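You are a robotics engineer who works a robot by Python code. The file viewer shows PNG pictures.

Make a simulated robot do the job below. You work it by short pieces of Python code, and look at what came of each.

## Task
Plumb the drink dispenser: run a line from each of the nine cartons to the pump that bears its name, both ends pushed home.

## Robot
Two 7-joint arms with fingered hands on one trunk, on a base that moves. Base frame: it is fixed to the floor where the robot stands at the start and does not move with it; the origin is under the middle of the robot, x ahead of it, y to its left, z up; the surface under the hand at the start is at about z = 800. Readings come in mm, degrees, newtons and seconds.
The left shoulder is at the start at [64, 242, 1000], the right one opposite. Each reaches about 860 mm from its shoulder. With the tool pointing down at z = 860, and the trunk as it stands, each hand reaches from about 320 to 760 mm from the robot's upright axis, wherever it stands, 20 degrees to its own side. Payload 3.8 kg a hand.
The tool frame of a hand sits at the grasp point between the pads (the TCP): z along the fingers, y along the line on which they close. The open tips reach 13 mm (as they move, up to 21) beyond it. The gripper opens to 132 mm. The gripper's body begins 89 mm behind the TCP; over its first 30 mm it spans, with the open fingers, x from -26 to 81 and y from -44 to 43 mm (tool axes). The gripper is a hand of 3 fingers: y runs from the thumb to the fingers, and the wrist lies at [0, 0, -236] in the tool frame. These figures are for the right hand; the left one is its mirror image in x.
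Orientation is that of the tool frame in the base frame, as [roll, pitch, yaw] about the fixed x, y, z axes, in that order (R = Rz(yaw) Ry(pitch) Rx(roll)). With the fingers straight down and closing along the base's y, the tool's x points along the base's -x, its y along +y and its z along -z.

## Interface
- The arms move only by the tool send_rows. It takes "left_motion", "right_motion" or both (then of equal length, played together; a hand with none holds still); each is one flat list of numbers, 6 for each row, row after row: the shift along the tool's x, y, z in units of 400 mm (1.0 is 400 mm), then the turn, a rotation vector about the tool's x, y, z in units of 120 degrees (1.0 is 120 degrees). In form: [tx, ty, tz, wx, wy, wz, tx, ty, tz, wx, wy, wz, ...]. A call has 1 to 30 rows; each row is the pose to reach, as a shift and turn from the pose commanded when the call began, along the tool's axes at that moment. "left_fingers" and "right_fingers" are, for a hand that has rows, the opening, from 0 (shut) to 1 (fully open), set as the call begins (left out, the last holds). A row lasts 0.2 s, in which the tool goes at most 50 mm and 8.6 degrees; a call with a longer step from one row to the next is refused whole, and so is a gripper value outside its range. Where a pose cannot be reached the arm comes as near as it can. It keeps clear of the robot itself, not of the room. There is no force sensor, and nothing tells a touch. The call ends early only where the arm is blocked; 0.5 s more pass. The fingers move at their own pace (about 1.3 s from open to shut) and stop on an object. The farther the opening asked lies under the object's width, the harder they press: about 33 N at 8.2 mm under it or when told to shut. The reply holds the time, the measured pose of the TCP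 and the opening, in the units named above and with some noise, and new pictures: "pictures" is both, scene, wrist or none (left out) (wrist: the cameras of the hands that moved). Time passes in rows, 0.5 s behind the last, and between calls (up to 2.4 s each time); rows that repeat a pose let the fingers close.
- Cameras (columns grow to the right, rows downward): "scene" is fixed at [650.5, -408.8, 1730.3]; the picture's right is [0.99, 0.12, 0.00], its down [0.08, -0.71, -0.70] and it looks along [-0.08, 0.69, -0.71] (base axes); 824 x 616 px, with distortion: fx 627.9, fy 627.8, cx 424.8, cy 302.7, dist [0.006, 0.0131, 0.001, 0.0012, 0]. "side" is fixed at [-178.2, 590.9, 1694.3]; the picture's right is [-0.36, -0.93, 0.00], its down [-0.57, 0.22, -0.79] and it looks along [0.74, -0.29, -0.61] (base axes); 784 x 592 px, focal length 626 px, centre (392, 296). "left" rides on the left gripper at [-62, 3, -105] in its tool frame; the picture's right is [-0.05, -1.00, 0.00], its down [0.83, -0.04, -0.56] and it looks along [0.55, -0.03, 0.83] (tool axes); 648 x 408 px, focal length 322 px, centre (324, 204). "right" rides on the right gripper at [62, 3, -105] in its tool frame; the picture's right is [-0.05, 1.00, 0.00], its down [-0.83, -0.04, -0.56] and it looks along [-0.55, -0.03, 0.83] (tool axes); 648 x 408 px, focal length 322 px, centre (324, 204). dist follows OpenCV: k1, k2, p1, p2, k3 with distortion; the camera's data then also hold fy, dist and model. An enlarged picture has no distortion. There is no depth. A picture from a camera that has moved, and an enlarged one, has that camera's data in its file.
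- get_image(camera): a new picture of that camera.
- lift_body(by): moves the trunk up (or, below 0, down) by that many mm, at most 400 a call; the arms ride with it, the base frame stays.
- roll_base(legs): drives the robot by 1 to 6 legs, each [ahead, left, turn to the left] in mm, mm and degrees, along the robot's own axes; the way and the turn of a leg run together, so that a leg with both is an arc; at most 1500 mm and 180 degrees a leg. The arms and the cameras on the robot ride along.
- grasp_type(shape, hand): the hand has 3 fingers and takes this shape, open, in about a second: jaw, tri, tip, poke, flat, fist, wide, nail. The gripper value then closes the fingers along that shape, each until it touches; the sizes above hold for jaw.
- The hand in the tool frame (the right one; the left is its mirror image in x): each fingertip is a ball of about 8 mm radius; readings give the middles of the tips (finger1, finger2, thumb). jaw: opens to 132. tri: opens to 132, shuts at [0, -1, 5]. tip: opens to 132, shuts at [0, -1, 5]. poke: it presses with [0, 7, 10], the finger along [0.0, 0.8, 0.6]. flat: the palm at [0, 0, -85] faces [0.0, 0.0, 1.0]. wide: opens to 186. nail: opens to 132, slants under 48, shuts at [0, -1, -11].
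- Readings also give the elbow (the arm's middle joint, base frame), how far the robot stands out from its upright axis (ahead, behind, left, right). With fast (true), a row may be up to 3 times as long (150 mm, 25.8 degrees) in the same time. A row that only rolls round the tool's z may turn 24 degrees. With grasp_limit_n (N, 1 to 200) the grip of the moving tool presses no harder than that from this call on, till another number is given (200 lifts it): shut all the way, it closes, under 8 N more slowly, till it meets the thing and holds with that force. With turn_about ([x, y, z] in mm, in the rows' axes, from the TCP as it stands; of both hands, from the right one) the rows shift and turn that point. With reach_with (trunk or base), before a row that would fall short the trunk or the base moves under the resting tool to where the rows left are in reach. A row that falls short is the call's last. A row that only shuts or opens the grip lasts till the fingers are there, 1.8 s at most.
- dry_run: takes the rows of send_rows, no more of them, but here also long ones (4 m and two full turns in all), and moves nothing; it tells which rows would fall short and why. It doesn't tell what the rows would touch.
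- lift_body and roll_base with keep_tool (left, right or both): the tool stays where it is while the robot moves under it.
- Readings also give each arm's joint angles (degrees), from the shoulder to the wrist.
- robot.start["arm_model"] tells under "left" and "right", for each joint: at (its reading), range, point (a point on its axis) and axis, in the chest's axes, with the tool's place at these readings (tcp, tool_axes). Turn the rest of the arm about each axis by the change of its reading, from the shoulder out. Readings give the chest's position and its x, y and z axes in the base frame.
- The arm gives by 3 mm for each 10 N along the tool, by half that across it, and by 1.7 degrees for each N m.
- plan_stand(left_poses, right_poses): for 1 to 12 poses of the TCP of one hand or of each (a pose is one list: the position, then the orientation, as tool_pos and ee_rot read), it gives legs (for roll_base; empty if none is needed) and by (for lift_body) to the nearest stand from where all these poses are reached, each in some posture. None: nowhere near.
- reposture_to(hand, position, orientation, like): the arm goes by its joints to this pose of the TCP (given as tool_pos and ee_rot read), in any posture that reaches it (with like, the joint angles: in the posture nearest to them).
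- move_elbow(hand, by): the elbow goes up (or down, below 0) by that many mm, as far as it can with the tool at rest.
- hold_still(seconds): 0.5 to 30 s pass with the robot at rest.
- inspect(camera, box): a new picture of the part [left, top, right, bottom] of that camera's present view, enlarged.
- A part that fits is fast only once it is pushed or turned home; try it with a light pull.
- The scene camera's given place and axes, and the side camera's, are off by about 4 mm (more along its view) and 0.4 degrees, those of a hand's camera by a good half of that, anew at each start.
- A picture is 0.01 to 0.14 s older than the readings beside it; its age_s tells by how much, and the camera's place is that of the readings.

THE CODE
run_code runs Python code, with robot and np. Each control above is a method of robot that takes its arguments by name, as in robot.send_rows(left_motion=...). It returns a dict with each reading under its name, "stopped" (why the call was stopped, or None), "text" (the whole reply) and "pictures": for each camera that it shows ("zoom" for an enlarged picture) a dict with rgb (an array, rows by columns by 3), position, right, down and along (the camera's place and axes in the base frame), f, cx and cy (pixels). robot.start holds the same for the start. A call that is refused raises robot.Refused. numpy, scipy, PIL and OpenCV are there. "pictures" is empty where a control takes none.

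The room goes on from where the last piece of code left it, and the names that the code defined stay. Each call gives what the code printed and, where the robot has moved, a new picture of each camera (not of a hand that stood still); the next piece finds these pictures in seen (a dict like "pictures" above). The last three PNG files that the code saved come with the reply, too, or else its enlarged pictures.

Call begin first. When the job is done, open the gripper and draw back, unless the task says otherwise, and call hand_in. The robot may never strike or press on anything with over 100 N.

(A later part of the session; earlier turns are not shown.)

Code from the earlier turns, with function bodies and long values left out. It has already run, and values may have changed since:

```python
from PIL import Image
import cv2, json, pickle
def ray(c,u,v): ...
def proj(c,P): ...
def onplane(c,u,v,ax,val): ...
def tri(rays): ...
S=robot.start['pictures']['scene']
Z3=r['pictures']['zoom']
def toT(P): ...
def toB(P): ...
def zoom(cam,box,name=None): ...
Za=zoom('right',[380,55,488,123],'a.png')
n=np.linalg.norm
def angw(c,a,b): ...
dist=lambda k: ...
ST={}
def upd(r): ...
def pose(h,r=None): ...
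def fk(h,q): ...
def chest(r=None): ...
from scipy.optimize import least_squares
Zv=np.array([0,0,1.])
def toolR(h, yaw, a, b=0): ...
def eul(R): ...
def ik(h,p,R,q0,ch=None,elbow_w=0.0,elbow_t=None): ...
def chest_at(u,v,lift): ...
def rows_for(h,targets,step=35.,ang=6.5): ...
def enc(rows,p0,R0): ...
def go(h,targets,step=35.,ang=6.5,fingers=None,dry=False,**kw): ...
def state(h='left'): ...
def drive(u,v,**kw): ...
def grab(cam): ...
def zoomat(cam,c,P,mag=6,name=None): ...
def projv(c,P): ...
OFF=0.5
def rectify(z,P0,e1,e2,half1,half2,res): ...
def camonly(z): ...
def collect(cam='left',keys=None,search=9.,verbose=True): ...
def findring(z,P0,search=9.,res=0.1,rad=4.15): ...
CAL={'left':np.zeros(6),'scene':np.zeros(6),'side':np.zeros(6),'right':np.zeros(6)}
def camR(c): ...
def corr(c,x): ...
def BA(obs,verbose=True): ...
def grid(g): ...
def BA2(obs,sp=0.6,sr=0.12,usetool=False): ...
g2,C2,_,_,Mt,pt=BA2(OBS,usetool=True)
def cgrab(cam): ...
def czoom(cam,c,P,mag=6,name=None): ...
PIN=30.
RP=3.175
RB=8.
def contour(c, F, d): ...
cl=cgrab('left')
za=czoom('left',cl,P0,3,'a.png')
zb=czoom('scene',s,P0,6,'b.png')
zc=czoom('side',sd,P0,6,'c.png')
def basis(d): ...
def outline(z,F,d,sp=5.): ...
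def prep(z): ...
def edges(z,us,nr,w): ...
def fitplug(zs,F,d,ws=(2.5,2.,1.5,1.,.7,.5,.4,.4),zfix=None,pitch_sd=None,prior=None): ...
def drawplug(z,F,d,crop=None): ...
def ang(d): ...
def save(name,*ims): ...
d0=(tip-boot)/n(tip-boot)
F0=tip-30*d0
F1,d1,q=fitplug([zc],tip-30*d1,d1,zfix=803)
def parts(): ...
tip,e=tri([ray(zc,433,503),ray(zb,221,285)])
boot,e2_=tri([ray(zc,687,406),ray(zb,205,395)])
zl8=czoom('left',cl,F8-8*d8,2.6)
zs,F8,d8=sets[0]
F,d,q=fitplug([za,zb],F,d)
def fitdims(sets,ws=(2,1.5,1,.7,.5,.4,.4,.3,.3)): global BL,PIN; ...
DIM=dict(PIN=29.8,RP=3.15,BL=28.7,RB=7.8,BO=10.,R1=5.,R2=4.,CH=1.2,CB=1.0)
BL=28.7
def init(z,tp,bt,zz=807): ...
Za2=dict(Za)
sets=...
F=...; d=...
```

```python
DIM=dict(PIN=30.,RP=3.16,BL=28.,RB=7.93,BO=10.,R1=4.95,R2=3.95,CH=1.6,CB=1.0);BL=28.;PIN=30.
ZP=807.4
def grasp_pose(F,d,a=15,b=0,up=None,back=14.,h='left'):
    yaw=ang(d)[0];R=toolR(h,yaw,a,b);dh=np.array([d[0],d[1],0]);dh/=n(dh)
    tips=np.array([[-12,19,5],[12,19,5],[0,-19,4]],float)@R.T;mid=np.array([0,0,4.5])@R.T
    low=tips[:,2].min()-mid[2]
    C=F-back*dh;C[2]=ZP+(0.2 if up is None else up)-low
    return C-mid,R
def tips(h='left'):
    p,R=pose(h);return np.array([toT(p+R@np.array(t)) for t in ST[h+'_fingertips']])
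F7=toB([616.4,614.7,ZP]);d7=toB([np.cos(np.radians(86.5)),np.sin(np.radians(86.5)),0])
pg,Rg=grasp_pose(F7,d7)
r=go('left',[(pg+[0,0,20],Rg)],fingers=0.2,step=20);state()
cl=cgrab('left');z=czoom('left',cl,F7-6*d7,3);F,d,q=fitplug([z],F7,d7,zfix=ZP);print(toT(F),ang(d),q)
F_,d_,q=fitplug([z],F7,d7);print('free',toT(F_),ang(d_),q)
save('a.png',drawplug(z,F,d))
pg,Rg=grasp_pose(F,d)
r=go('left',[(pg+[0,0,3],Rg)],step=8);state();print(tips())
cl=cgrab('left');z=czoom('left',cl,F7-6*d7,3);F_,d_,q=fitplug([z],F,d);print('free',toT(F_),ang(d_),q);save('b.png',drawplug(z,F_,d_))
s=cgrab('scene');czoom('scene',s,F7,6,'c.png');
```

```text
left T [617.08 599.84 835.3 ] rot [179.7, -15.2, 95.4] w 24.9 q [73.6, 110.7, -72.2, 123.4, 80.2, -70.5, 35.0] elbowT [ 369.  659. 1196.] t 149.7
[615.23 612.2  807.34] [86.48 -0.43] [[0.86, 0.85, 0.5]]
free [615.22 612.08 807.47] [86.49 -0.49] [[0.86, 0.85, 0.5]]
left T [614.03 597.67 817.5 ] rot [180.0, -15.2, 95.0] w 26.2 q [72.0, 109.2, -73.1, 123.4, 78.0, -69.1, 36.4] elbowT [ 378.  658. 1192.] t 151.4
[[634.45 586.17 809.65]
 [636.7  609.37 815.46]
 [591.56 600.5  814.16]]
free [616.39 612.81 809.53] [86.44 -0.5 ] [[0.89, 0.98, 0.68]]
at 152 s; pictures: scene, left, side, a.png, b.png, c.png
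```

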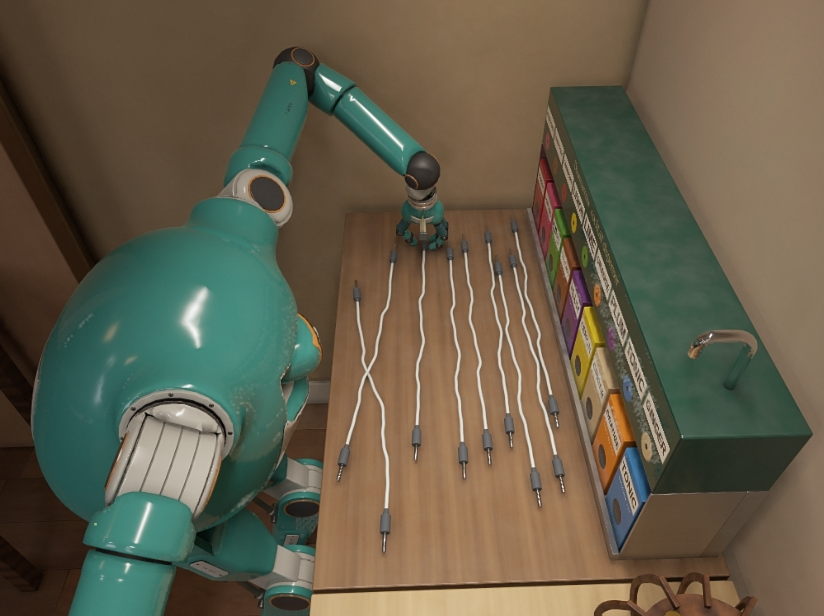

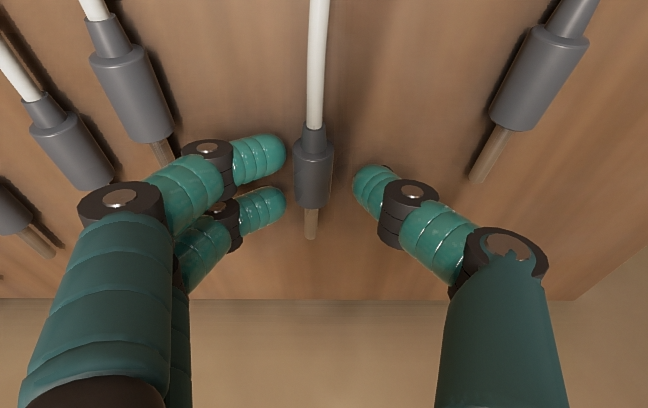

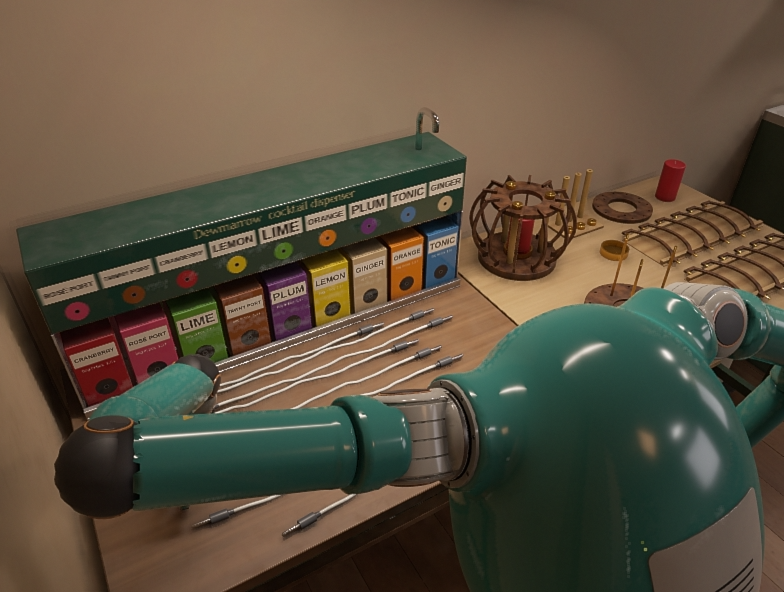

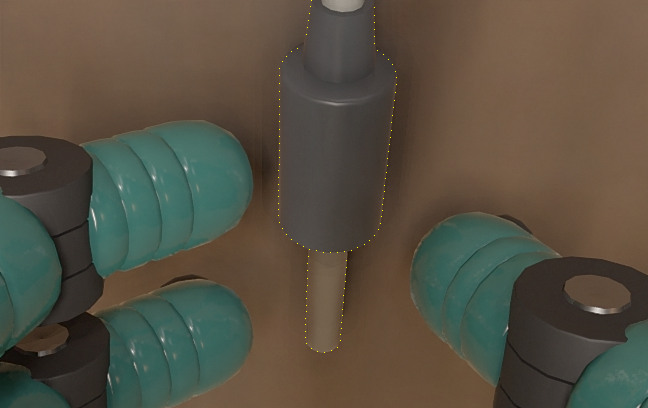

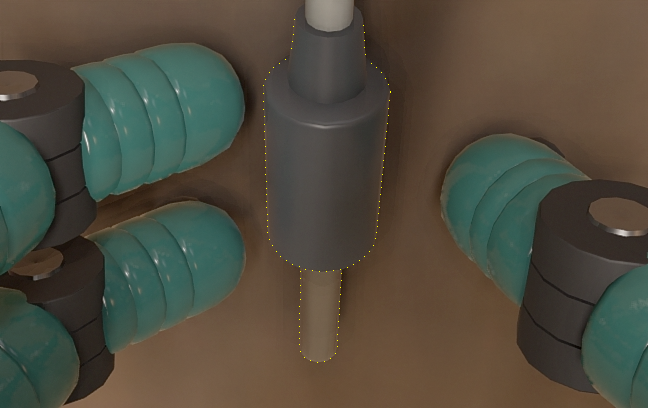

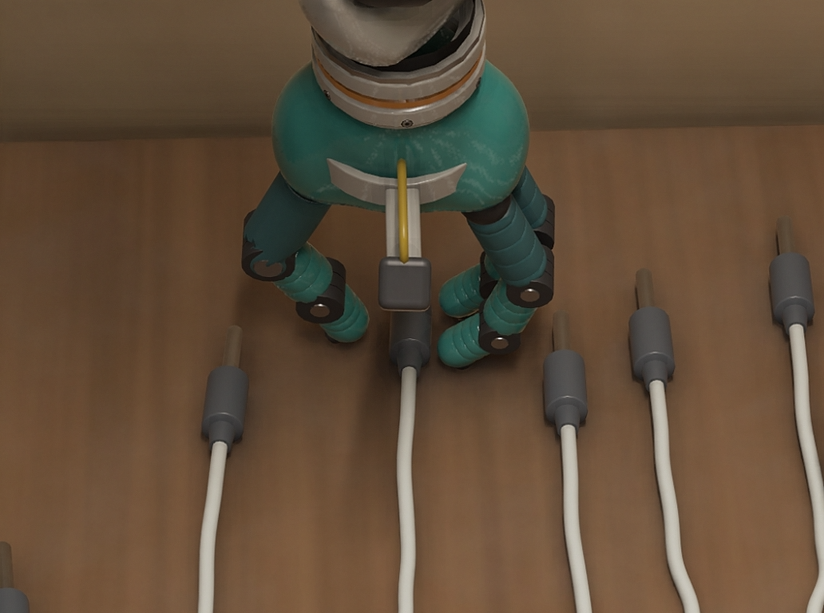

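```python
U_,_,V_=np.linalg.svd(Mt);Mt=U_@V_
CT=corr(dict(position=np.array([-62.5,2.8,-104.6]),right=Mt[:,0],down=Mt[:,1],along=Mt[:,2]),CAL['left'])
def tcam(z):
    t=dict(z);t.update({k:CT[k] for k in('position','right','down','along')});return t
CL0=dict(CT,f=322.3,cx=324.,cy=204.,rgb=np.zeros((408,648,3),np.uint8))
def tzoom(Pt,mag=3,name=None):
    return tcam(zoomat('left',CL0,proj(CL0,Pt),mag,name))
def inhand(Ft=None,dt=None,mag=3,a=15,ws=(3,2.5,2.,1.5,1.,.7,.5,.4,.4,.3)):
    if Ft is None:
        dt=np.array([np.cos(np.radians(a)),0,np.sin(np.radians(a))]);Ft=np.array([0,0,7.5])+14*dt
    z=tzoom(Ft-5*dt,mag);F,d,q=fitplug([z],Ft,dt,ws=ws);return F,d,q,z
def tang(d): return np.array([np.degrees(np.arctan2(d[2],d[0])),np.degrees(np.arcsin(d[1]))])
def rel(h,dp=(0,0,0),rv=(0,0,0),k=1,hold=0,**kw):
    # relative move in tool axes from the commanded pose
    rows=[]
    for i in list(range(1,k+1))+[k]*hold: rows+=[float(x) for x in np.array(dp)*i/k/400]+[float(x) for x in np.array(rv)*i/k/120]
    return upd(robot.send_rows(**{h+'_motion':rows},**kw))
def relT(dT,k=1,hold=0,h='left',**kw):
    p,R=pose(h);return rel(h,R.T@toB(dT),k=k,hold=hold,**kw)
p,R=pose('left')
Ft,dt,q,z=inhand(R.T@(F_-p),R.T@d_);print(Ft,tang(dt),q,'centre',Ft-14*dt)
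want=np.array([0,0,4.5])+3.3*np.array([-np.sin(np.radians(15)),0,np.cos(np.radians(15))])
err=Ft-14*dt-want;print('err',err,toT(R@err))
rel('left',err,k=2);state()
Ft,dt,q,z=inhand(Ft-err,dt);print(Ft,tang(dt),q,'centre',Ft-14*dt,'want',want)
r=rel('left',hold=4,left_fingers=0.0,grasp_limit_n=20);state();print(ST['left_fingertips'])
Ft,dt,q,z1=inhand(Ft,dt);print('closed',Ft,tang(dt),q,'centre',Ft-14*dt)
i1=drawplug(z1,Ft,dt)
relT([0,0,30],k=4);state();print(ST['left_fingertips'])
Ft,dt,q,z2=inhand(Ft,dt);print('lifted',Ft,tang(dt),q,'centre',Ft-14*dt)
save('a.png',i1,drawplug(z2,Ft,dt))
```

```text
[10.84  1.83 12.94] [15.7  -0.17] [[0.91, 0.98, 0.6]] centre [-2.64  1.87  9.15]
err [-1.78  1.87  1.46] [ 1.79 -1.45 -1.88]
left T [614.62 597.58 816.  ] rot [-180.0, -15.3, 95.0] w 25.7 q [72.0, 109.0, -73.0, 123.3, 77.8, -69.2, 36.6] elbowT [ 380.  657. 1190.] t 155.0
[11.08  0.26 12.33] [15.81 -0.1 ] [[0.83, 0.98, 0.89]] centre [-2.4   0.29  8.52] want [-0.85  0.    7.69]
left T [617.25 596.27 816.9 ] rot [179.7, -15.4, 95.0] w 9.7 q [72.1, 108.8, -72.9, 123.3, 77.6, -69.3, 36.7] elbowT [ 380.  655. 1190.] t 157.2
[[-11.4, 16.7, 4.7], [11.9, 12.5, 5.8], [-0.2, -9.8, 3.7]]
closed [11.23  1.08 12.65] [15.88 -1.34] [[0.96, 0.42, 0.89]] centre [-2.24  1.41  8.82]
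left T [615.9  596.68 844.6 ] rot [-179.8, -15.1, 94.8] w 9.8 q [73.8, 111.4, -70.6, 124.1, 81.6, -72.2, 34.2] elbowT [ 372.  655. 1199.] t 158.6
[[-11.4, 16.7, 4.7], [12.7, 12.3, 3.2], [0.4, -9.8, 2.7]]
lifted [10.21  1.08 14.27] [20.22 -1.1 ] [[0.93, 0.33, 1.0]] centre [-2.92  1.35  9.44]
at 159 s; pictures: scene, left, side, a.png
```

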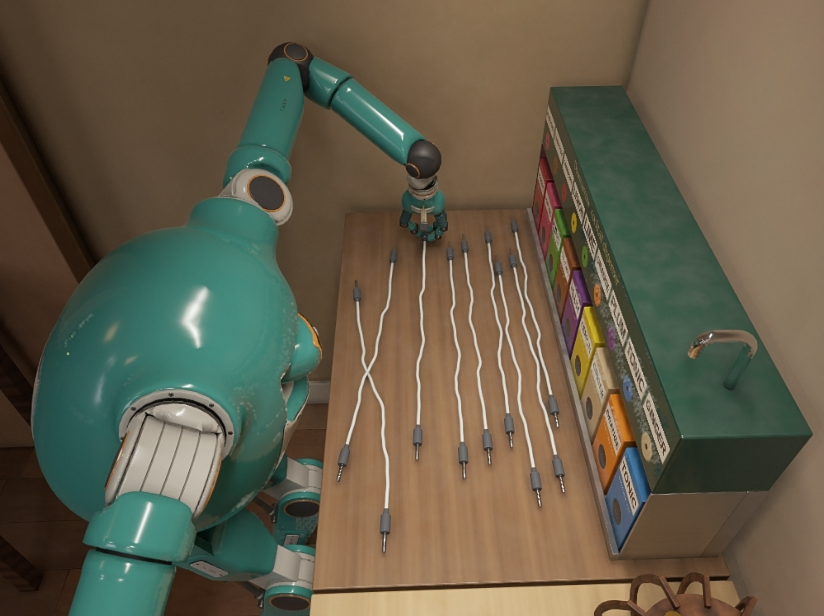

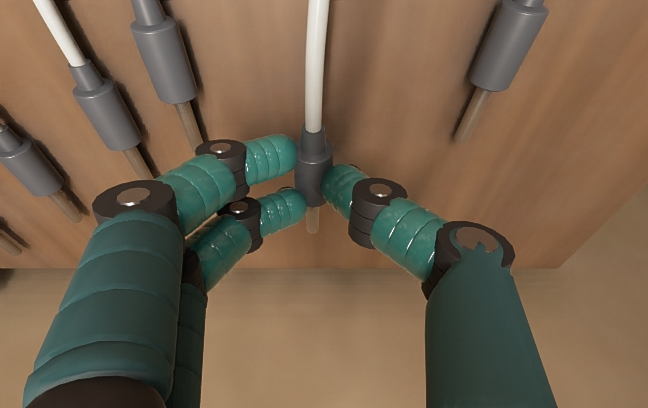

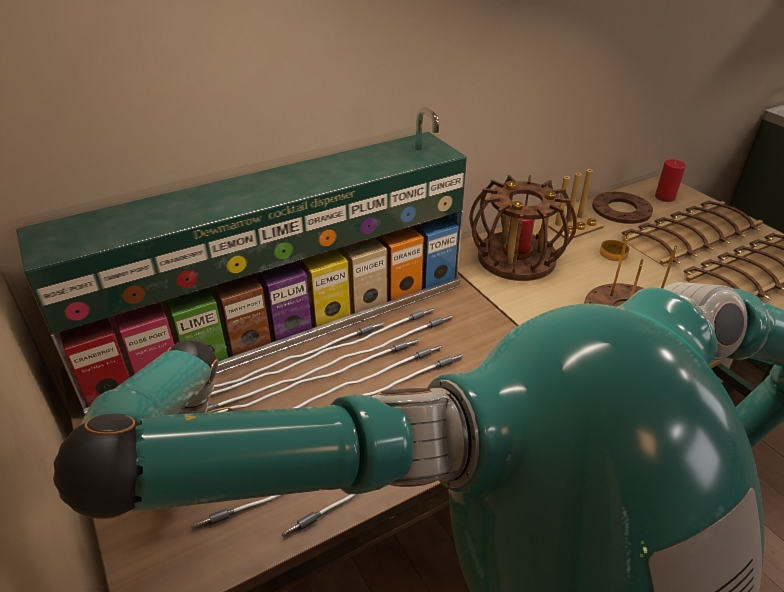

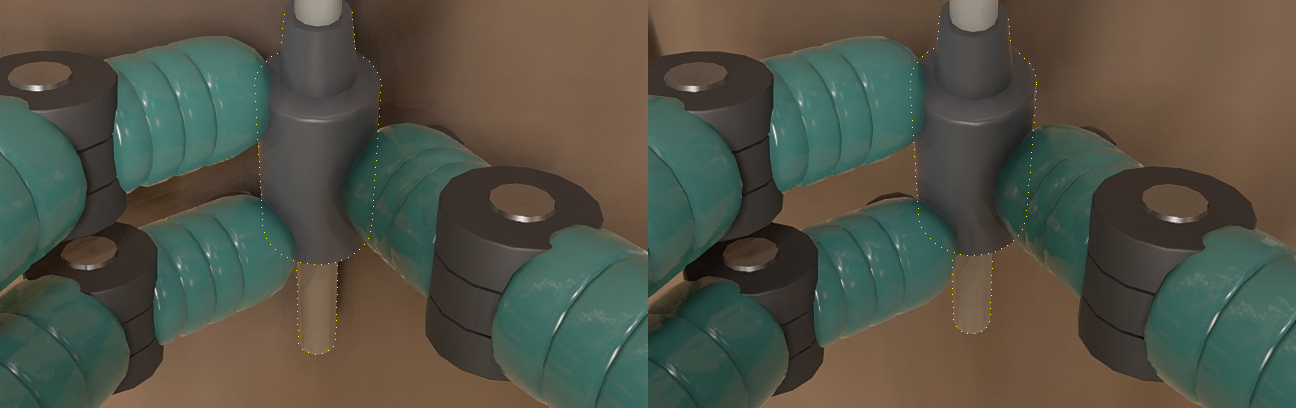

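```python
for k in range(3):
    upd(robot.hold_still(seconds=5))
    Ft,dt,q,z2=inhand(Ft,dt);print(ST['t'],Ft,tang(dt),q,'centre',Ft-14*dt,ST['left_width'],ST['left_fingertips'])
save('a.png',drawplug(z2,Ft,dt))
```

```text
165.7 [10.05  0.59 14.85] [21.13 -0.37] [[0.84, 0.31, 1.0]] centre [-3.01  0.68  9.81] 8.4 [[-11.8, 15.1, 5.1], [12.2, 11.0, 4.9], [-0.3, -10.0, 3.8]]
171.1 [10.02  0.59 14.83] [21.13 -0.37] [[0.84, 0.33, 1.0]] centre [-3.04  0.68  9.78] 8.4 [[-11.8, 15.1, 5.1], [12.2, 11.0, 4.9], [-0.3, -10.0, 3.8]]
176.4 [10.01  0.59 14.8 ] [21.16 -0.38] [[0.84, 0.35, 1.0]] centre [-3.04  0.69  9.75] 8.4 [[-11.8, 15.1, 5.1], [12.2, 11.0, 4.9], [-0.3, -10.0, 3.8]]
at 176 s; pictures: scene, side, a.png
```

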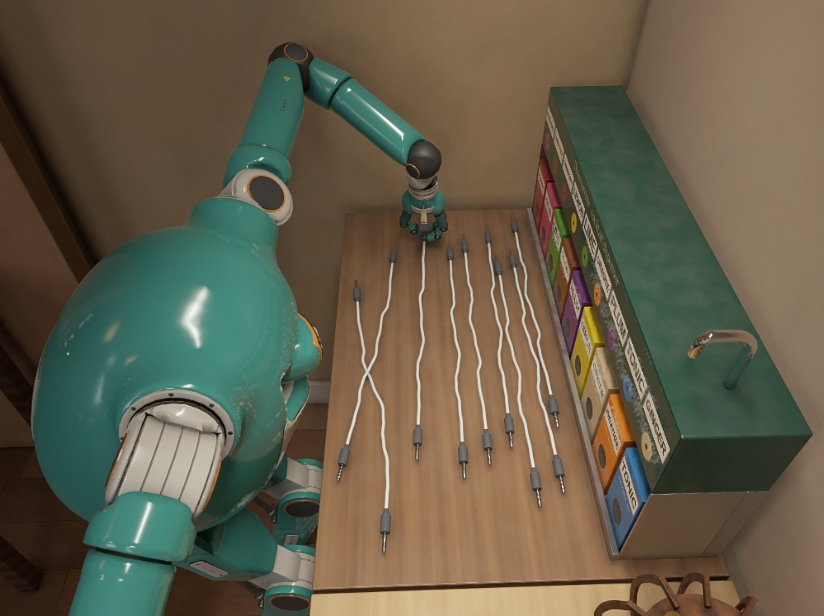

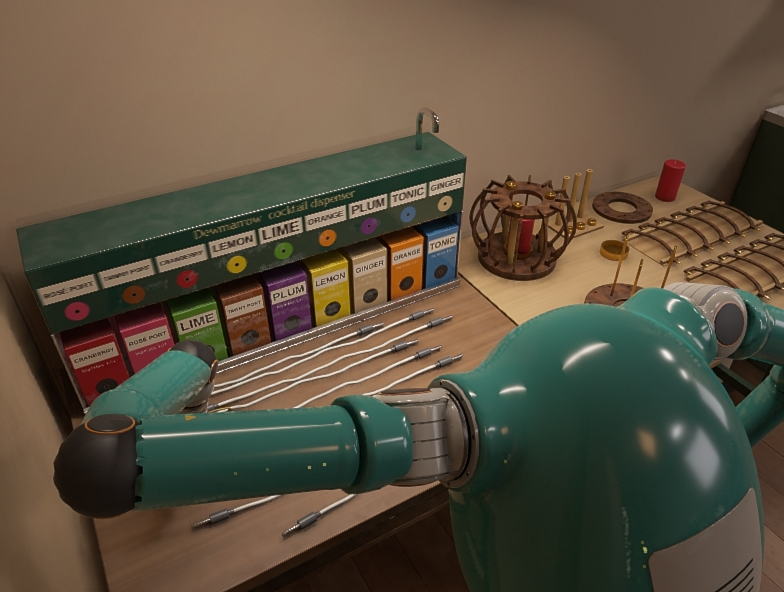

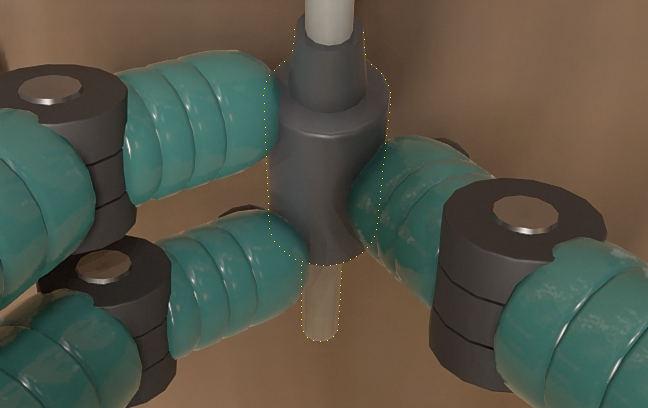

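```python
def plug_world(Ft,dt):
    p,R=pose('left');return p+R@Ft,R@dt
Fw,dw=plug_world(Ft,dt);print(toT(Fw),ang(dw))
# level the plug and set it down
p,R=pose('left');Rn=toolR('left',86.5,tang(dt)[0]);Ftar=toB([616.4,613,ZP+1.5])
go('left',[(Ftar-Rn@Ft,Rn)],step=8);state()
rel('left',hold=3,left_fingers=0.2);relT([0,0,15],k=2)
def servo_grasp(F,d,a=12,b=0,back=23.5,up=0.0,force=15,opening=0.19,close=True,verbose=True):
    pg,Rg=grasp_pose(F,d,a,b,back=back)
    r=go('left',[(pg+[0,0,14],Rg)],fingers=opening,step=20)
    if r is None: return None
    p,R=pose('left');Ft,dt,q,z=inhand(R.T@(F-p),R.T@d,mag=2.5,ws=(5,4,3,2.5,2,1.5,1,.7,.5,.4,.3))
    if verbose: print('hover',toT(p+R@Ft),ang(R@dt),q)
    if q[0][1]<0.5: save('a.png',drawplug(z,Ft,dt));print('poor fit');return None
    Fw,dw=p+R@Ft,R@dt
    pg,Rg=grasp_pose(Fw,dw,a,b,back=back);pg[2]+=(Fw-14*dw)[2]-ZP+up-0.2
    go('left',[(pg+[0,0,3],Rg)],step=8)
    p,R=pose('left');Ft,dt,q,z=inhand(R.T@(Fw-p),R.T@dw)
    Fw,dw=p+R@Ft,R@dt;pg,Rg=grasp_pose(Fw,dw,a,b,back=back);pg[2]+=(Fw-14*dw)[2]-ZP+up-0.2
    if verbose: print('low',toT(Fw),ang(dw),q,'last step',toT(pg-p))
    if n(pg-p)>8 or q[0][1]<0.5: save('a.png',drawplug(z,Ft,dt));print('odd');return None
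    rel('left',R.T@(pg-p),k=2);Ft=Ft-R.T@(pg-p)
    Ft,dt,q,z=inhand(Ft,dt)
    if verbose: print('at',Ft,tang(dt),q,'grip pt',Ft-back*dt)
    if not close: return Ft,dt,z
    rel('left',hold=5,left_fingers=0.0,grasp_limit_n=force)
    Ft,dt,q,z=inhand(Ft,dt)
    if verbose: print('closed',Ft,tang(dt),q,'grip pt',Ft-back*dt,ST['left_width'],ST['left_fingertips'])
    return Ft,dt,z
out=servo_grasp(toB([616.4,613,ZP]),d7)
if out:
    Ft,dt,z1=out;i1=drawplug(z1,Ft,dt)
    relT([0,0,30],k=4)
    for k in range(2):
        Ft,dt,q,z2=inhand(Ft,dt);print('lifted',Ft,tang(dt),q,Ft-23.5*dt,ST['left_width'],ST['left_fingertips']);upd(robot.hold_still(seconds=4))
    save('a.png',i1,drawplug(z2,Ft,dt))
```

```text
[617.31 610.04 832.52] [86.69 -6.06]
left T [615.72 598.83 819.1 ] rot [179.9, -21.2, 95.2] w 8.4 q [71.4, 106.8, -71.7, 125.7, 71.8, -74.9, 42.5] elbowT [ 389.  655. 1183.] t 179.7
hover [614.09 613.73 807.05] [86.48 -0.32] [[0.79, 0.84, 0.94]]
low [614.84 612.97 808.69] [86.39 -0.53] [[0.95, 0.94, 0.94]] last step [ 0.38 -1.77 -1.9 ]
at [22.39  0.1  13.61] [12.46  0.2 ] [[0.9, 0.89, 1.0]] grip pt [-0.56  0.02  8.54]
closed [22.94 -0.88 13.86] [12.57 -2.16] [[0.94, 0.53, 0.5]] grip pt [0.02 0.   8.75] 8.9 [[-11.5, 11.9, 4.9], [12.4, 13.1, 5.9], [0.1, -13.0, 4.2]]
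lifted [25.81 -1.19 18.29] [11.99 -2.97] [[1.0, 0.54, 0.5]] [ 2.85  0.03 13.41] 8.5 [[-11.5, 11.9, 4.9], [12.4, 13.1, 5.9], [0.1, -13.0, 4.2]]
lifted [30.67 -1.07 25.57] [ 2.98 -0.44] [[0.09, 0.15, 0.05]] [ 7.2  -0.89 24.35] 0.0 [[-12.0, 2.5, 4.2], [10.9, 2.9, 4.1], [0.2, -2.1, 1.7]]
at 197 s; pictures: scene, left, side, a.png
```

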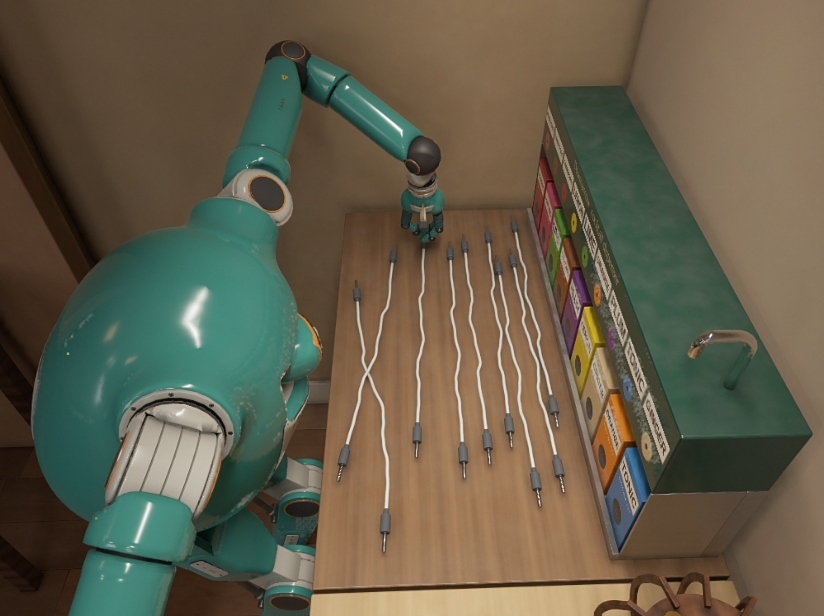

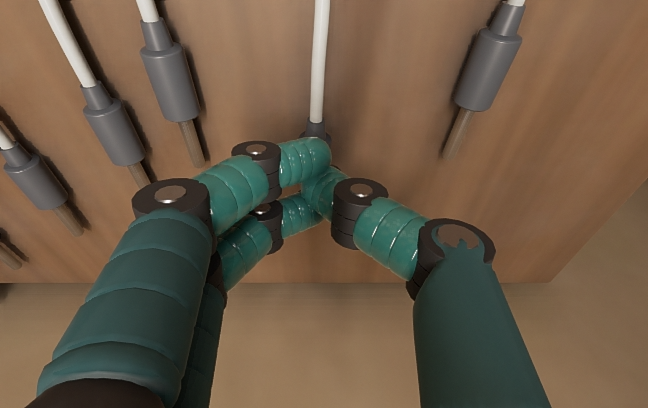

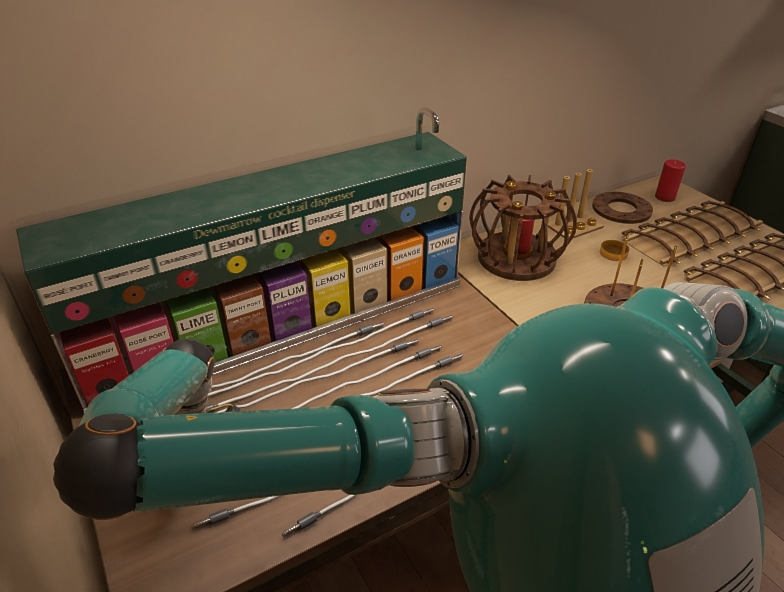

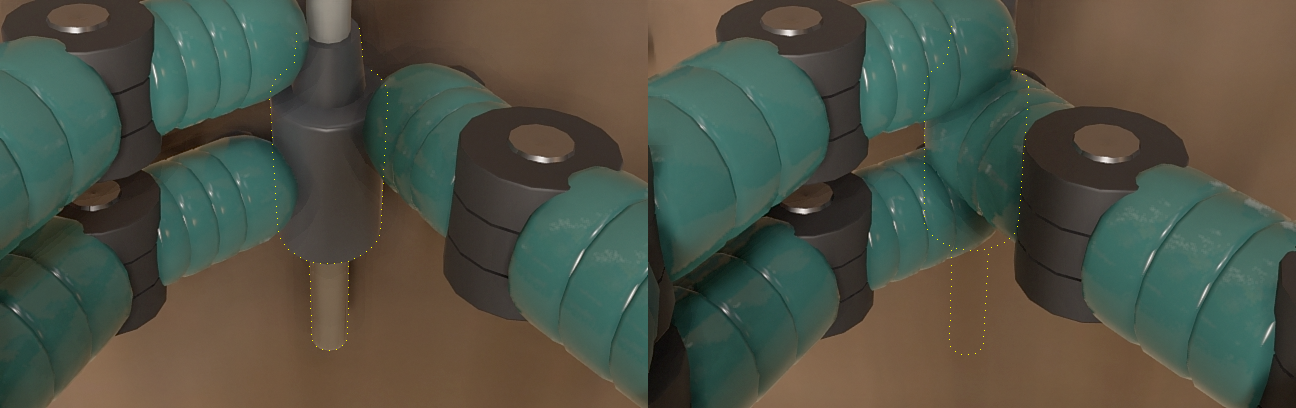

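```python
relT([0,0,15],k=2,left_fingers=0.3);rel('left',hold=3)
def gray_mask(z):
    f=z['rgb'].astype(float);R_,G_,B_=f[...,0],f[...,1],f[...,2];m=f.mean(2)
    return (B_>R_*0.86)&(G_<R_*1.18+2)&(m>32)&(m<150)
def coarse(z,F,d,rng=25,yawr=20,zp=None):
    # search the table plane for the plug's grey body + boot
    res=0.5;zp=zp or ZP;P0=np.array([F[0],F[1],zp]);y0=np.arctan2(d[1],d[0]);best=(-9,)
    zz=dict(z);zz['rgb']=gray_mask(z).astype(np.float32)
    T=np.zeros((int(64/res)+1,int(28/res)+1),np.float32);s=np.arange(T.shape[0])*res-50;t=np.arange(T.shape[1])*res-14;S_,T_=np.meshgrid(s,t,indexing='ij')
    inside=((S_<0)&(S_>-28)&(abs(T_)<7.5))|((S_<=-28)&(S_>-38)&(abs(T_)<4));T[:]=-0.6;T[inside]=1;T/=inside.sum()
    for dy in np.arange(-yawr,yawr+0.1,2.5):
        y=y0+np.radians(dy);e2=np.array([np.cos(y),np.sin(y),0]);e1=np.array([-e2[1],e2[0],0])
        im=rectify(zz,P0-18*e2,e1,e2,14+rng,32+rng,res);sc=cv2.matchTemplate(im,T,cv2.TM_CCORR);j,i=np.unravel_index(sc.argmax(),sc.shape)
        if sc[j,i]>best[0]: best=(sc[j,i],P0+e1*(i*res-rng)+e2*(j*res-rng),e2)
    return best[1],best[2],float(best[0])
def locate(cam,F,d,rng=20,yawr=20,mag=None):
    c=cgrab(cam);z=czoom(cam,c,F-8*d,mag or(2 if cam=='left' else 6))
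    F,d,sc=coarse(z,F,d,rng,yawr);F,d,q=fitplug([z],F,d,zfix=ZP,pitch_sd=1.0,ws=(4,3,2.5,2,1.5,1,.7,.5,.4))
    return F,d,q,z
F,d,q,z=locate('left',toB([616,610,ZP]),d7);print(toT(F),ang(d),q);save('b.png',drawplug(z,F,d))
out=servo_grasp(F,d,a=8,back=14,up=0.3,force=15)
if out:
    Ft,dt,z1=out;i1=drawplug(z1,Ft,dt)
    relT([0,0,12],k=3)
    for k in range(3):
        Ft,dt,q,z2=inhand(Ft,dt);print('lifted',Ft,tang(dt),q,Ft-14*dt,ST['left_width'],ST['left_fingertips']);upd(robot.hold_still(seconds=4))
    save('a.png',i1,drawplug(z2,Ft,dt))
```

```text
[616.29 617.29 807.25] [86.31 -0.21] [[0.61, 0.41, 0.53]]
hover [615.36 616.83 808.24] [86.49 -0.55] [[0.86, 0.7, 0.04]]
low [615.65 616.37 807.78] [86.38 -0.51] [[0.88, 0.83, 0.12]] last step [-0.08 -0.43 -2.48]
at [13.08 -0.28 10.03] [8.49 0.  ] [[0.9, 0.84, 0.29]] grip pt [-0.76 -0.28  7.97]
closed [13.79 -1.57 10.82] [ 8.48 -1.75] [[1.0, 0.46, 0.74]] grip pt [-0.05 -1.14  8.75] 11.0 [[-12.0, 14.2, 5.2], [11.8, 11.7, 4.9], [0.0, -13.2, 2.3]]
lifted [12.93 -1.6  10.11] [ 9.16 -1.73] [[0.98, 0.37, 0.7]] [-0.89 -1.18  7.88] 11.0 [[-12.0, 14.2, 5.2], [11.8, 11.7, 4.9], [0.0, -13.2, 2.3]]
lifted [12.76 -1.6   9.89] [ 9.22 -1.72] [[1.0, 0.39, 0.78]] [-1.05 -1.18  7.65] 11.0 [[-12.0, 14.2, 5.2], [11.8, 11.7, 4.9], [0.0, -13.2, 2.3]]
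lifted [12.69 -1.59 10.04] [ 9.28 -1.52] [[1.0, 0.41, 0.73]] [-1.12 -1.22  7.78] 10.0 [[-12.0, 14.2, 5.2], [11.8, 11.7, 4.9], [0.5, -12.8, 3.7]]
at 221 s; pictures: scene, left, side, b.png, a.png
```

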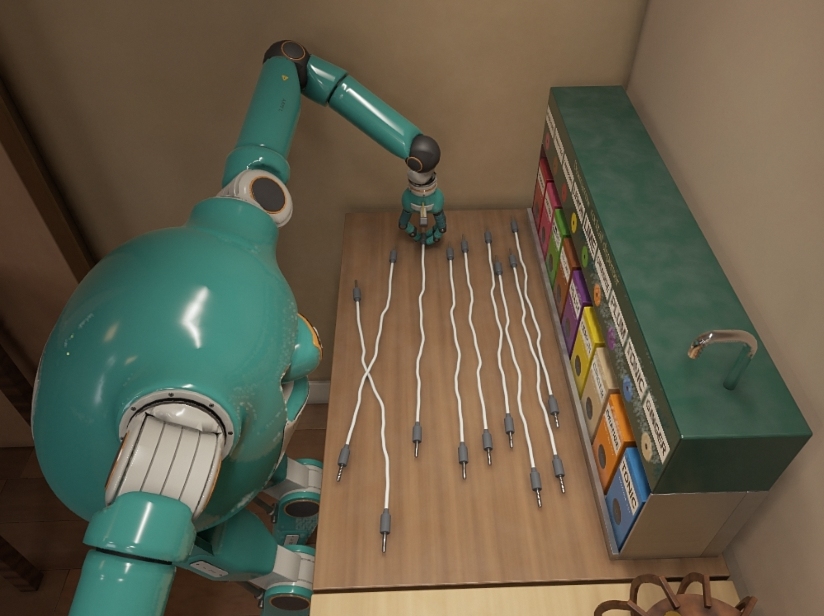

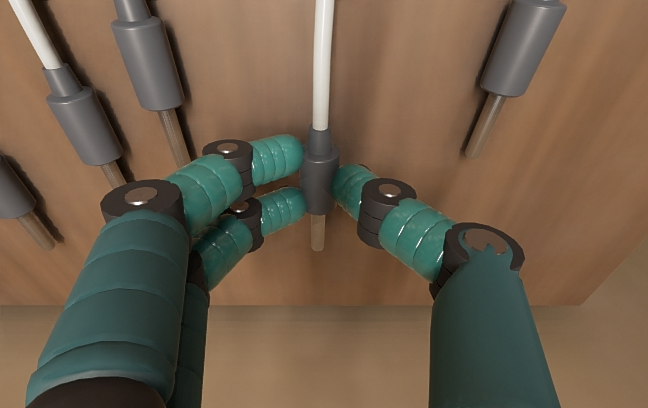

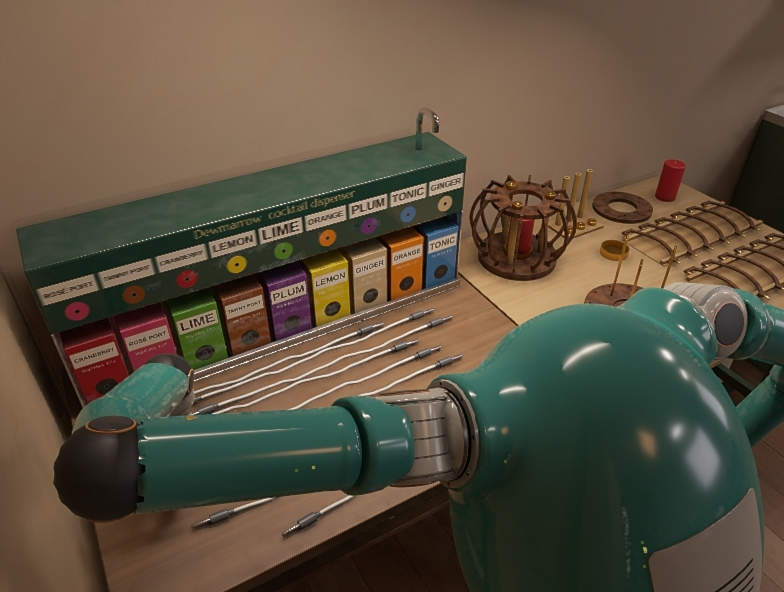

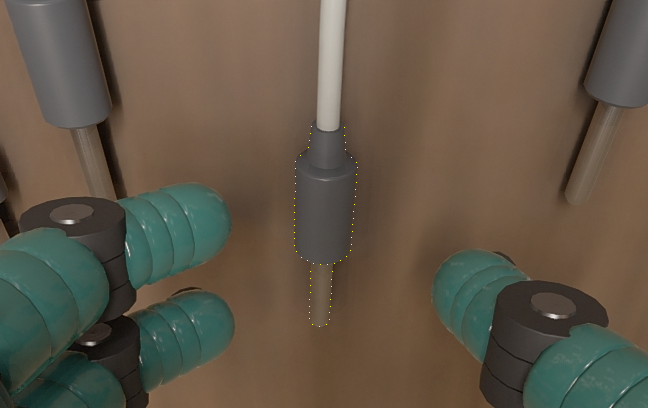

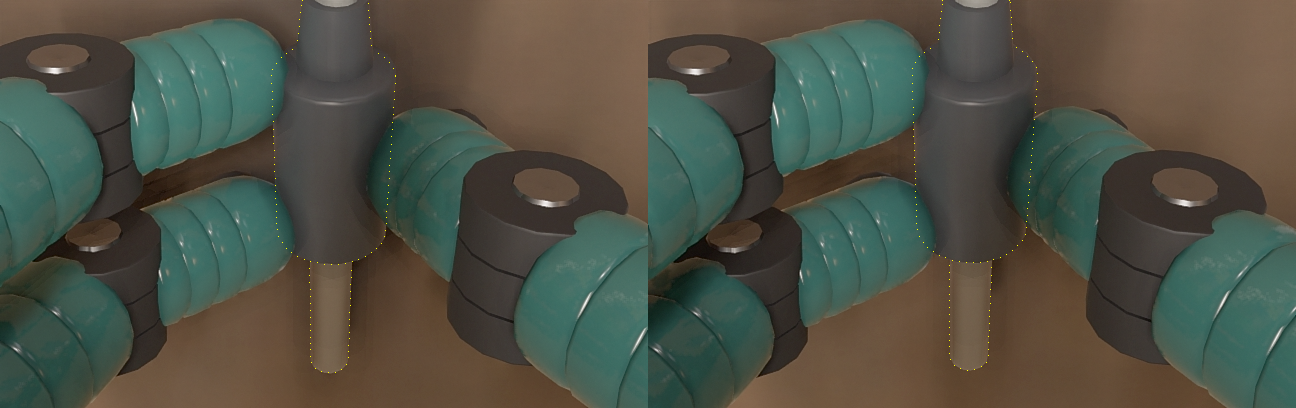

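```python
def place(Ft,dt,FT,yaw,b=0,via=None,opening=0.19):
    # lay the held plug level on the table with its body's front at FT (table frame)
    Rn=toolR('left',yaw,tang(dt)[0],b);P=toB([FT[0],FT[1],ZP+1.2])-Rn@Ft
    go('left',(via or [])+[(P+[0,0,10],Rn)],step=20);go('left',[(P,Rn)],step=5)
    rel('left',hold=3,left_fingers=opening);relT([0,0,40],k=3)
place(Ft,dt,[616,616],86.5)
go('left',[(toB([600,500,1050]),toolR('left',45,10)),(toB([560,420,1120]),toolR('left',0,15))]);state()
def dvec(yaw): return toB([np.cos(np.radians(yaw)),np.sin(np.radians(yaw)),0])
PL={}
Rt=[(558,428),(563,492),(540,506),(512,447),(490,464),(465,478),(416,461),(338,480),(384,552)]
Lt=[(654,111),(645,228),(597,253),(562,149),(478,179),(428,204),(339,171),(232,213),(93,343)]
S_c=corr(S,CAL['scene']);Z3c=corr(Z3,CAL['scene'])
for i in range(9):
    PL['%dR'%(i+1)]=(onplane(S_c,*Rt[i],2,ZP)-29*dvec(-90),dvec(-90));PL['%dL'%(i+1)]=(onplane(Z3c,*Lt[i],2,ZP)-29*dvec(90),dvec(90))
def survey(keys,cam='scene',rng=14,yawr=20):
    ims=[]
    for k in keys:
        F,d,q,z=locate(cam,*PL[k],rng=rng,yawr=yawr);print(k,toT(F)[:2].round(1),ang(d).round(1),q)
        if q[0][1]>0.5: PL[k]=(F,d)
        im=drawplug(z,F,d,(170,300,1)).copy();cv2.putText(im,k,(3,16),0,0.6,(255,255,0),2);ims.append(im)
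    while len(ims)%9 and len(ims)>9: ims.append(ims[0]*0)
    Image.fromarray(np.vstack([np.hstack(ims[i:i+9]) for i in range(0,len(ims),9)])).save('a.png')
survey(['%dL'%i for i in range(1,10)]+['%dR'%i for i in range(1,10)])
```

```text
left T [ 559.23  420.66 1121.2 ] rot [179.9, -15.3, 8.5] w 24.4 q [104.7, 115.1, -33.5, 134.2, 126.1, -100.3, -34.4] elbowT [ 340.  646. 1230.] t 230.6
1L [830.  670.8] [89.8 -0.3] [[0.9, 0.94, 0.5]]
2L [810. 549.] [90.5 -0.4] [[0.97, 0.92, 1.0]]
3L [775.5 526.5] [89.8 -0.3] [[0.94, 0.99, 1.0]]
4L [764.3 633.7] [87.9 -0.3] [[0.82, 0.94, 1.0]]
5L [707.1 602.9] [89.7 -0.7] [[0.81, 0.86, 1.0]]
6L [672.8 579. ] [88.7 -0.6] [[0.82, 0.94, 1.0]]
7L [617.1 619. ] [87.5 -0.4] [[0.76, 0.83, 1.0]]
8L [545.7 574.2] [85.2 -0.3] [[0.72, 0.64, 1.0]]
9L [466.8 456.7] [95.3 -0.4] [[0.65, 0.75, 1.0]]
1R [830.2 130.1] [-90.    0.1] [[0.98, 0.86, 1.0]]
2R [816.6   8.2] [-89.4   0.2] [[0.98, 0.86, 0.82]]
3R [775.5 -14.3] [-90.1   0.2] [[0.96, 0.83, 1.0]]
4R [745.9  93.1] [-92.   0.] [[0.97, 0.85, 1.0]]
5R [704.9  62. ] [-90.2   0.1] [[0.97, 0.77, 1.0]]
6R [661.4  38.1] [-91.2   0.1] [[0.95, 0.66, 0.8]]
7R [584.7  79. ] [-93.3  -0.1] [[0.83, 0.43, 1.0]]
8R [460.  41.] [-99.4   0.2] [[0.93, 0.54, 0.87]]
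9R [532.1 -77.6] [-92.6   0.2] [[0.86, 0.35, 0.84]]
at 240 s; pictures: scene, left, side, a.png
```

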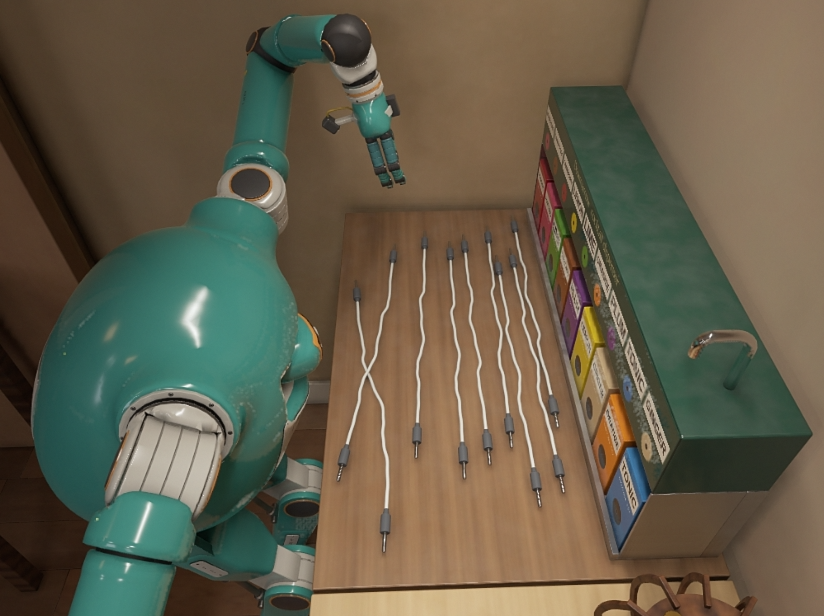

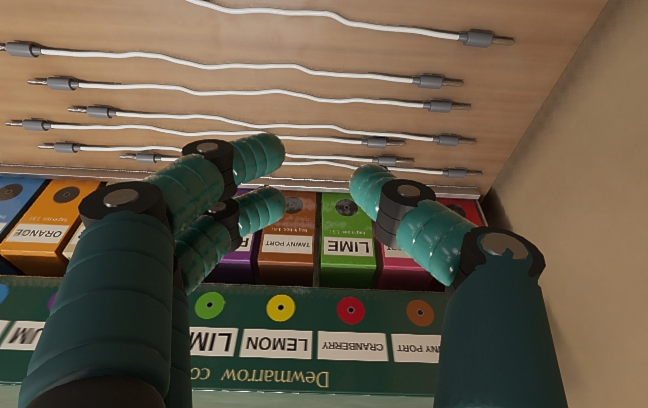

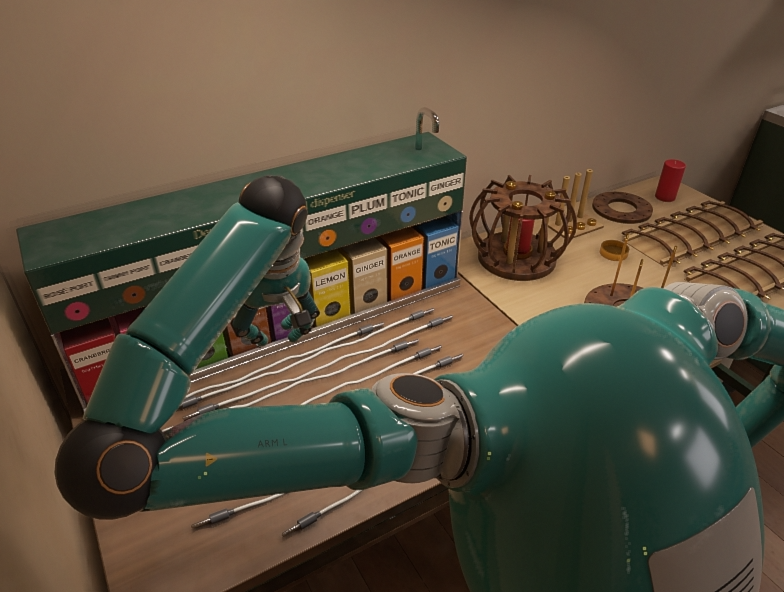

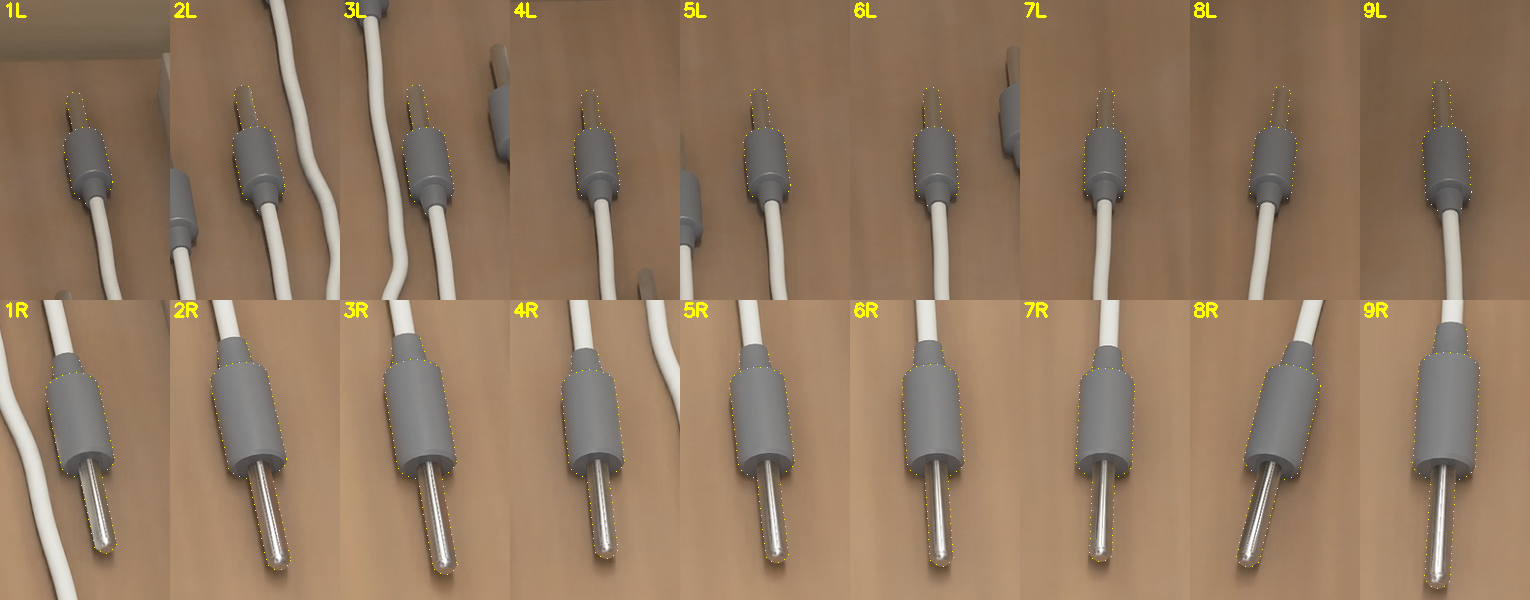

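```python
F,d=PL['1L'];pg,Rg=grasp_pose(F,d,8,-12,back=14)
r=go('left',[(toB([720,560,980]),toolR('left',60,10,-8)),(pg+toB([-25,0,70]),Rg)],fingers=0.175);state()
out=servo_grasp(F,d,a=8,b=-12,back=14,up=0.3,opening=0.175,close=False);state();print(tips())
if out:
    Ft,dt,z1=out;save('a.png',drawplug(z1,Ft,dt))
    s=cgrab('scene');czoom('scene',s,F+[0,0,40],6,'b.png')
```

```text
left T [802.51 655.22 884.1 ] rot [168.4, -7.8, 100.3] w 23.3 q [80.4, 92.3, -62.6, 81.2, 88.4, -73.0, 12.1] elbowT [ 460.  643. 1147.] t 245.1
hover [830.35 669.71 806.29] [90.17  0.63] [[1.0, 0.54, 0.92]]
low [830.36 668.63 806.95] [89.89 -0.2 ] [[1.0, 0.7, 0.62]] last step [ 0.53 -1.69 -4.47]
at [10.84  0.22 12.93] [8.81 0.19] [[1.0, 0.67, 0.28]] grip pt [-2.99  0.18 10.78]
left T [827.85 655.65 818.4 ] rot [167.5, -8.0, 100.5] w 23.7 q [76.4, 84.3, -63.5, 73.5, 84.7, -66.6, 11.6] elbowT [ 487.  629. 1108.] t 248.1
[[848.54 644.94 816.17]
 [847.47 668.1  819.37]
 [808.99 656.25 811.05]]
at 249 s; pictures: scene, left, side, a.png, b.png
```

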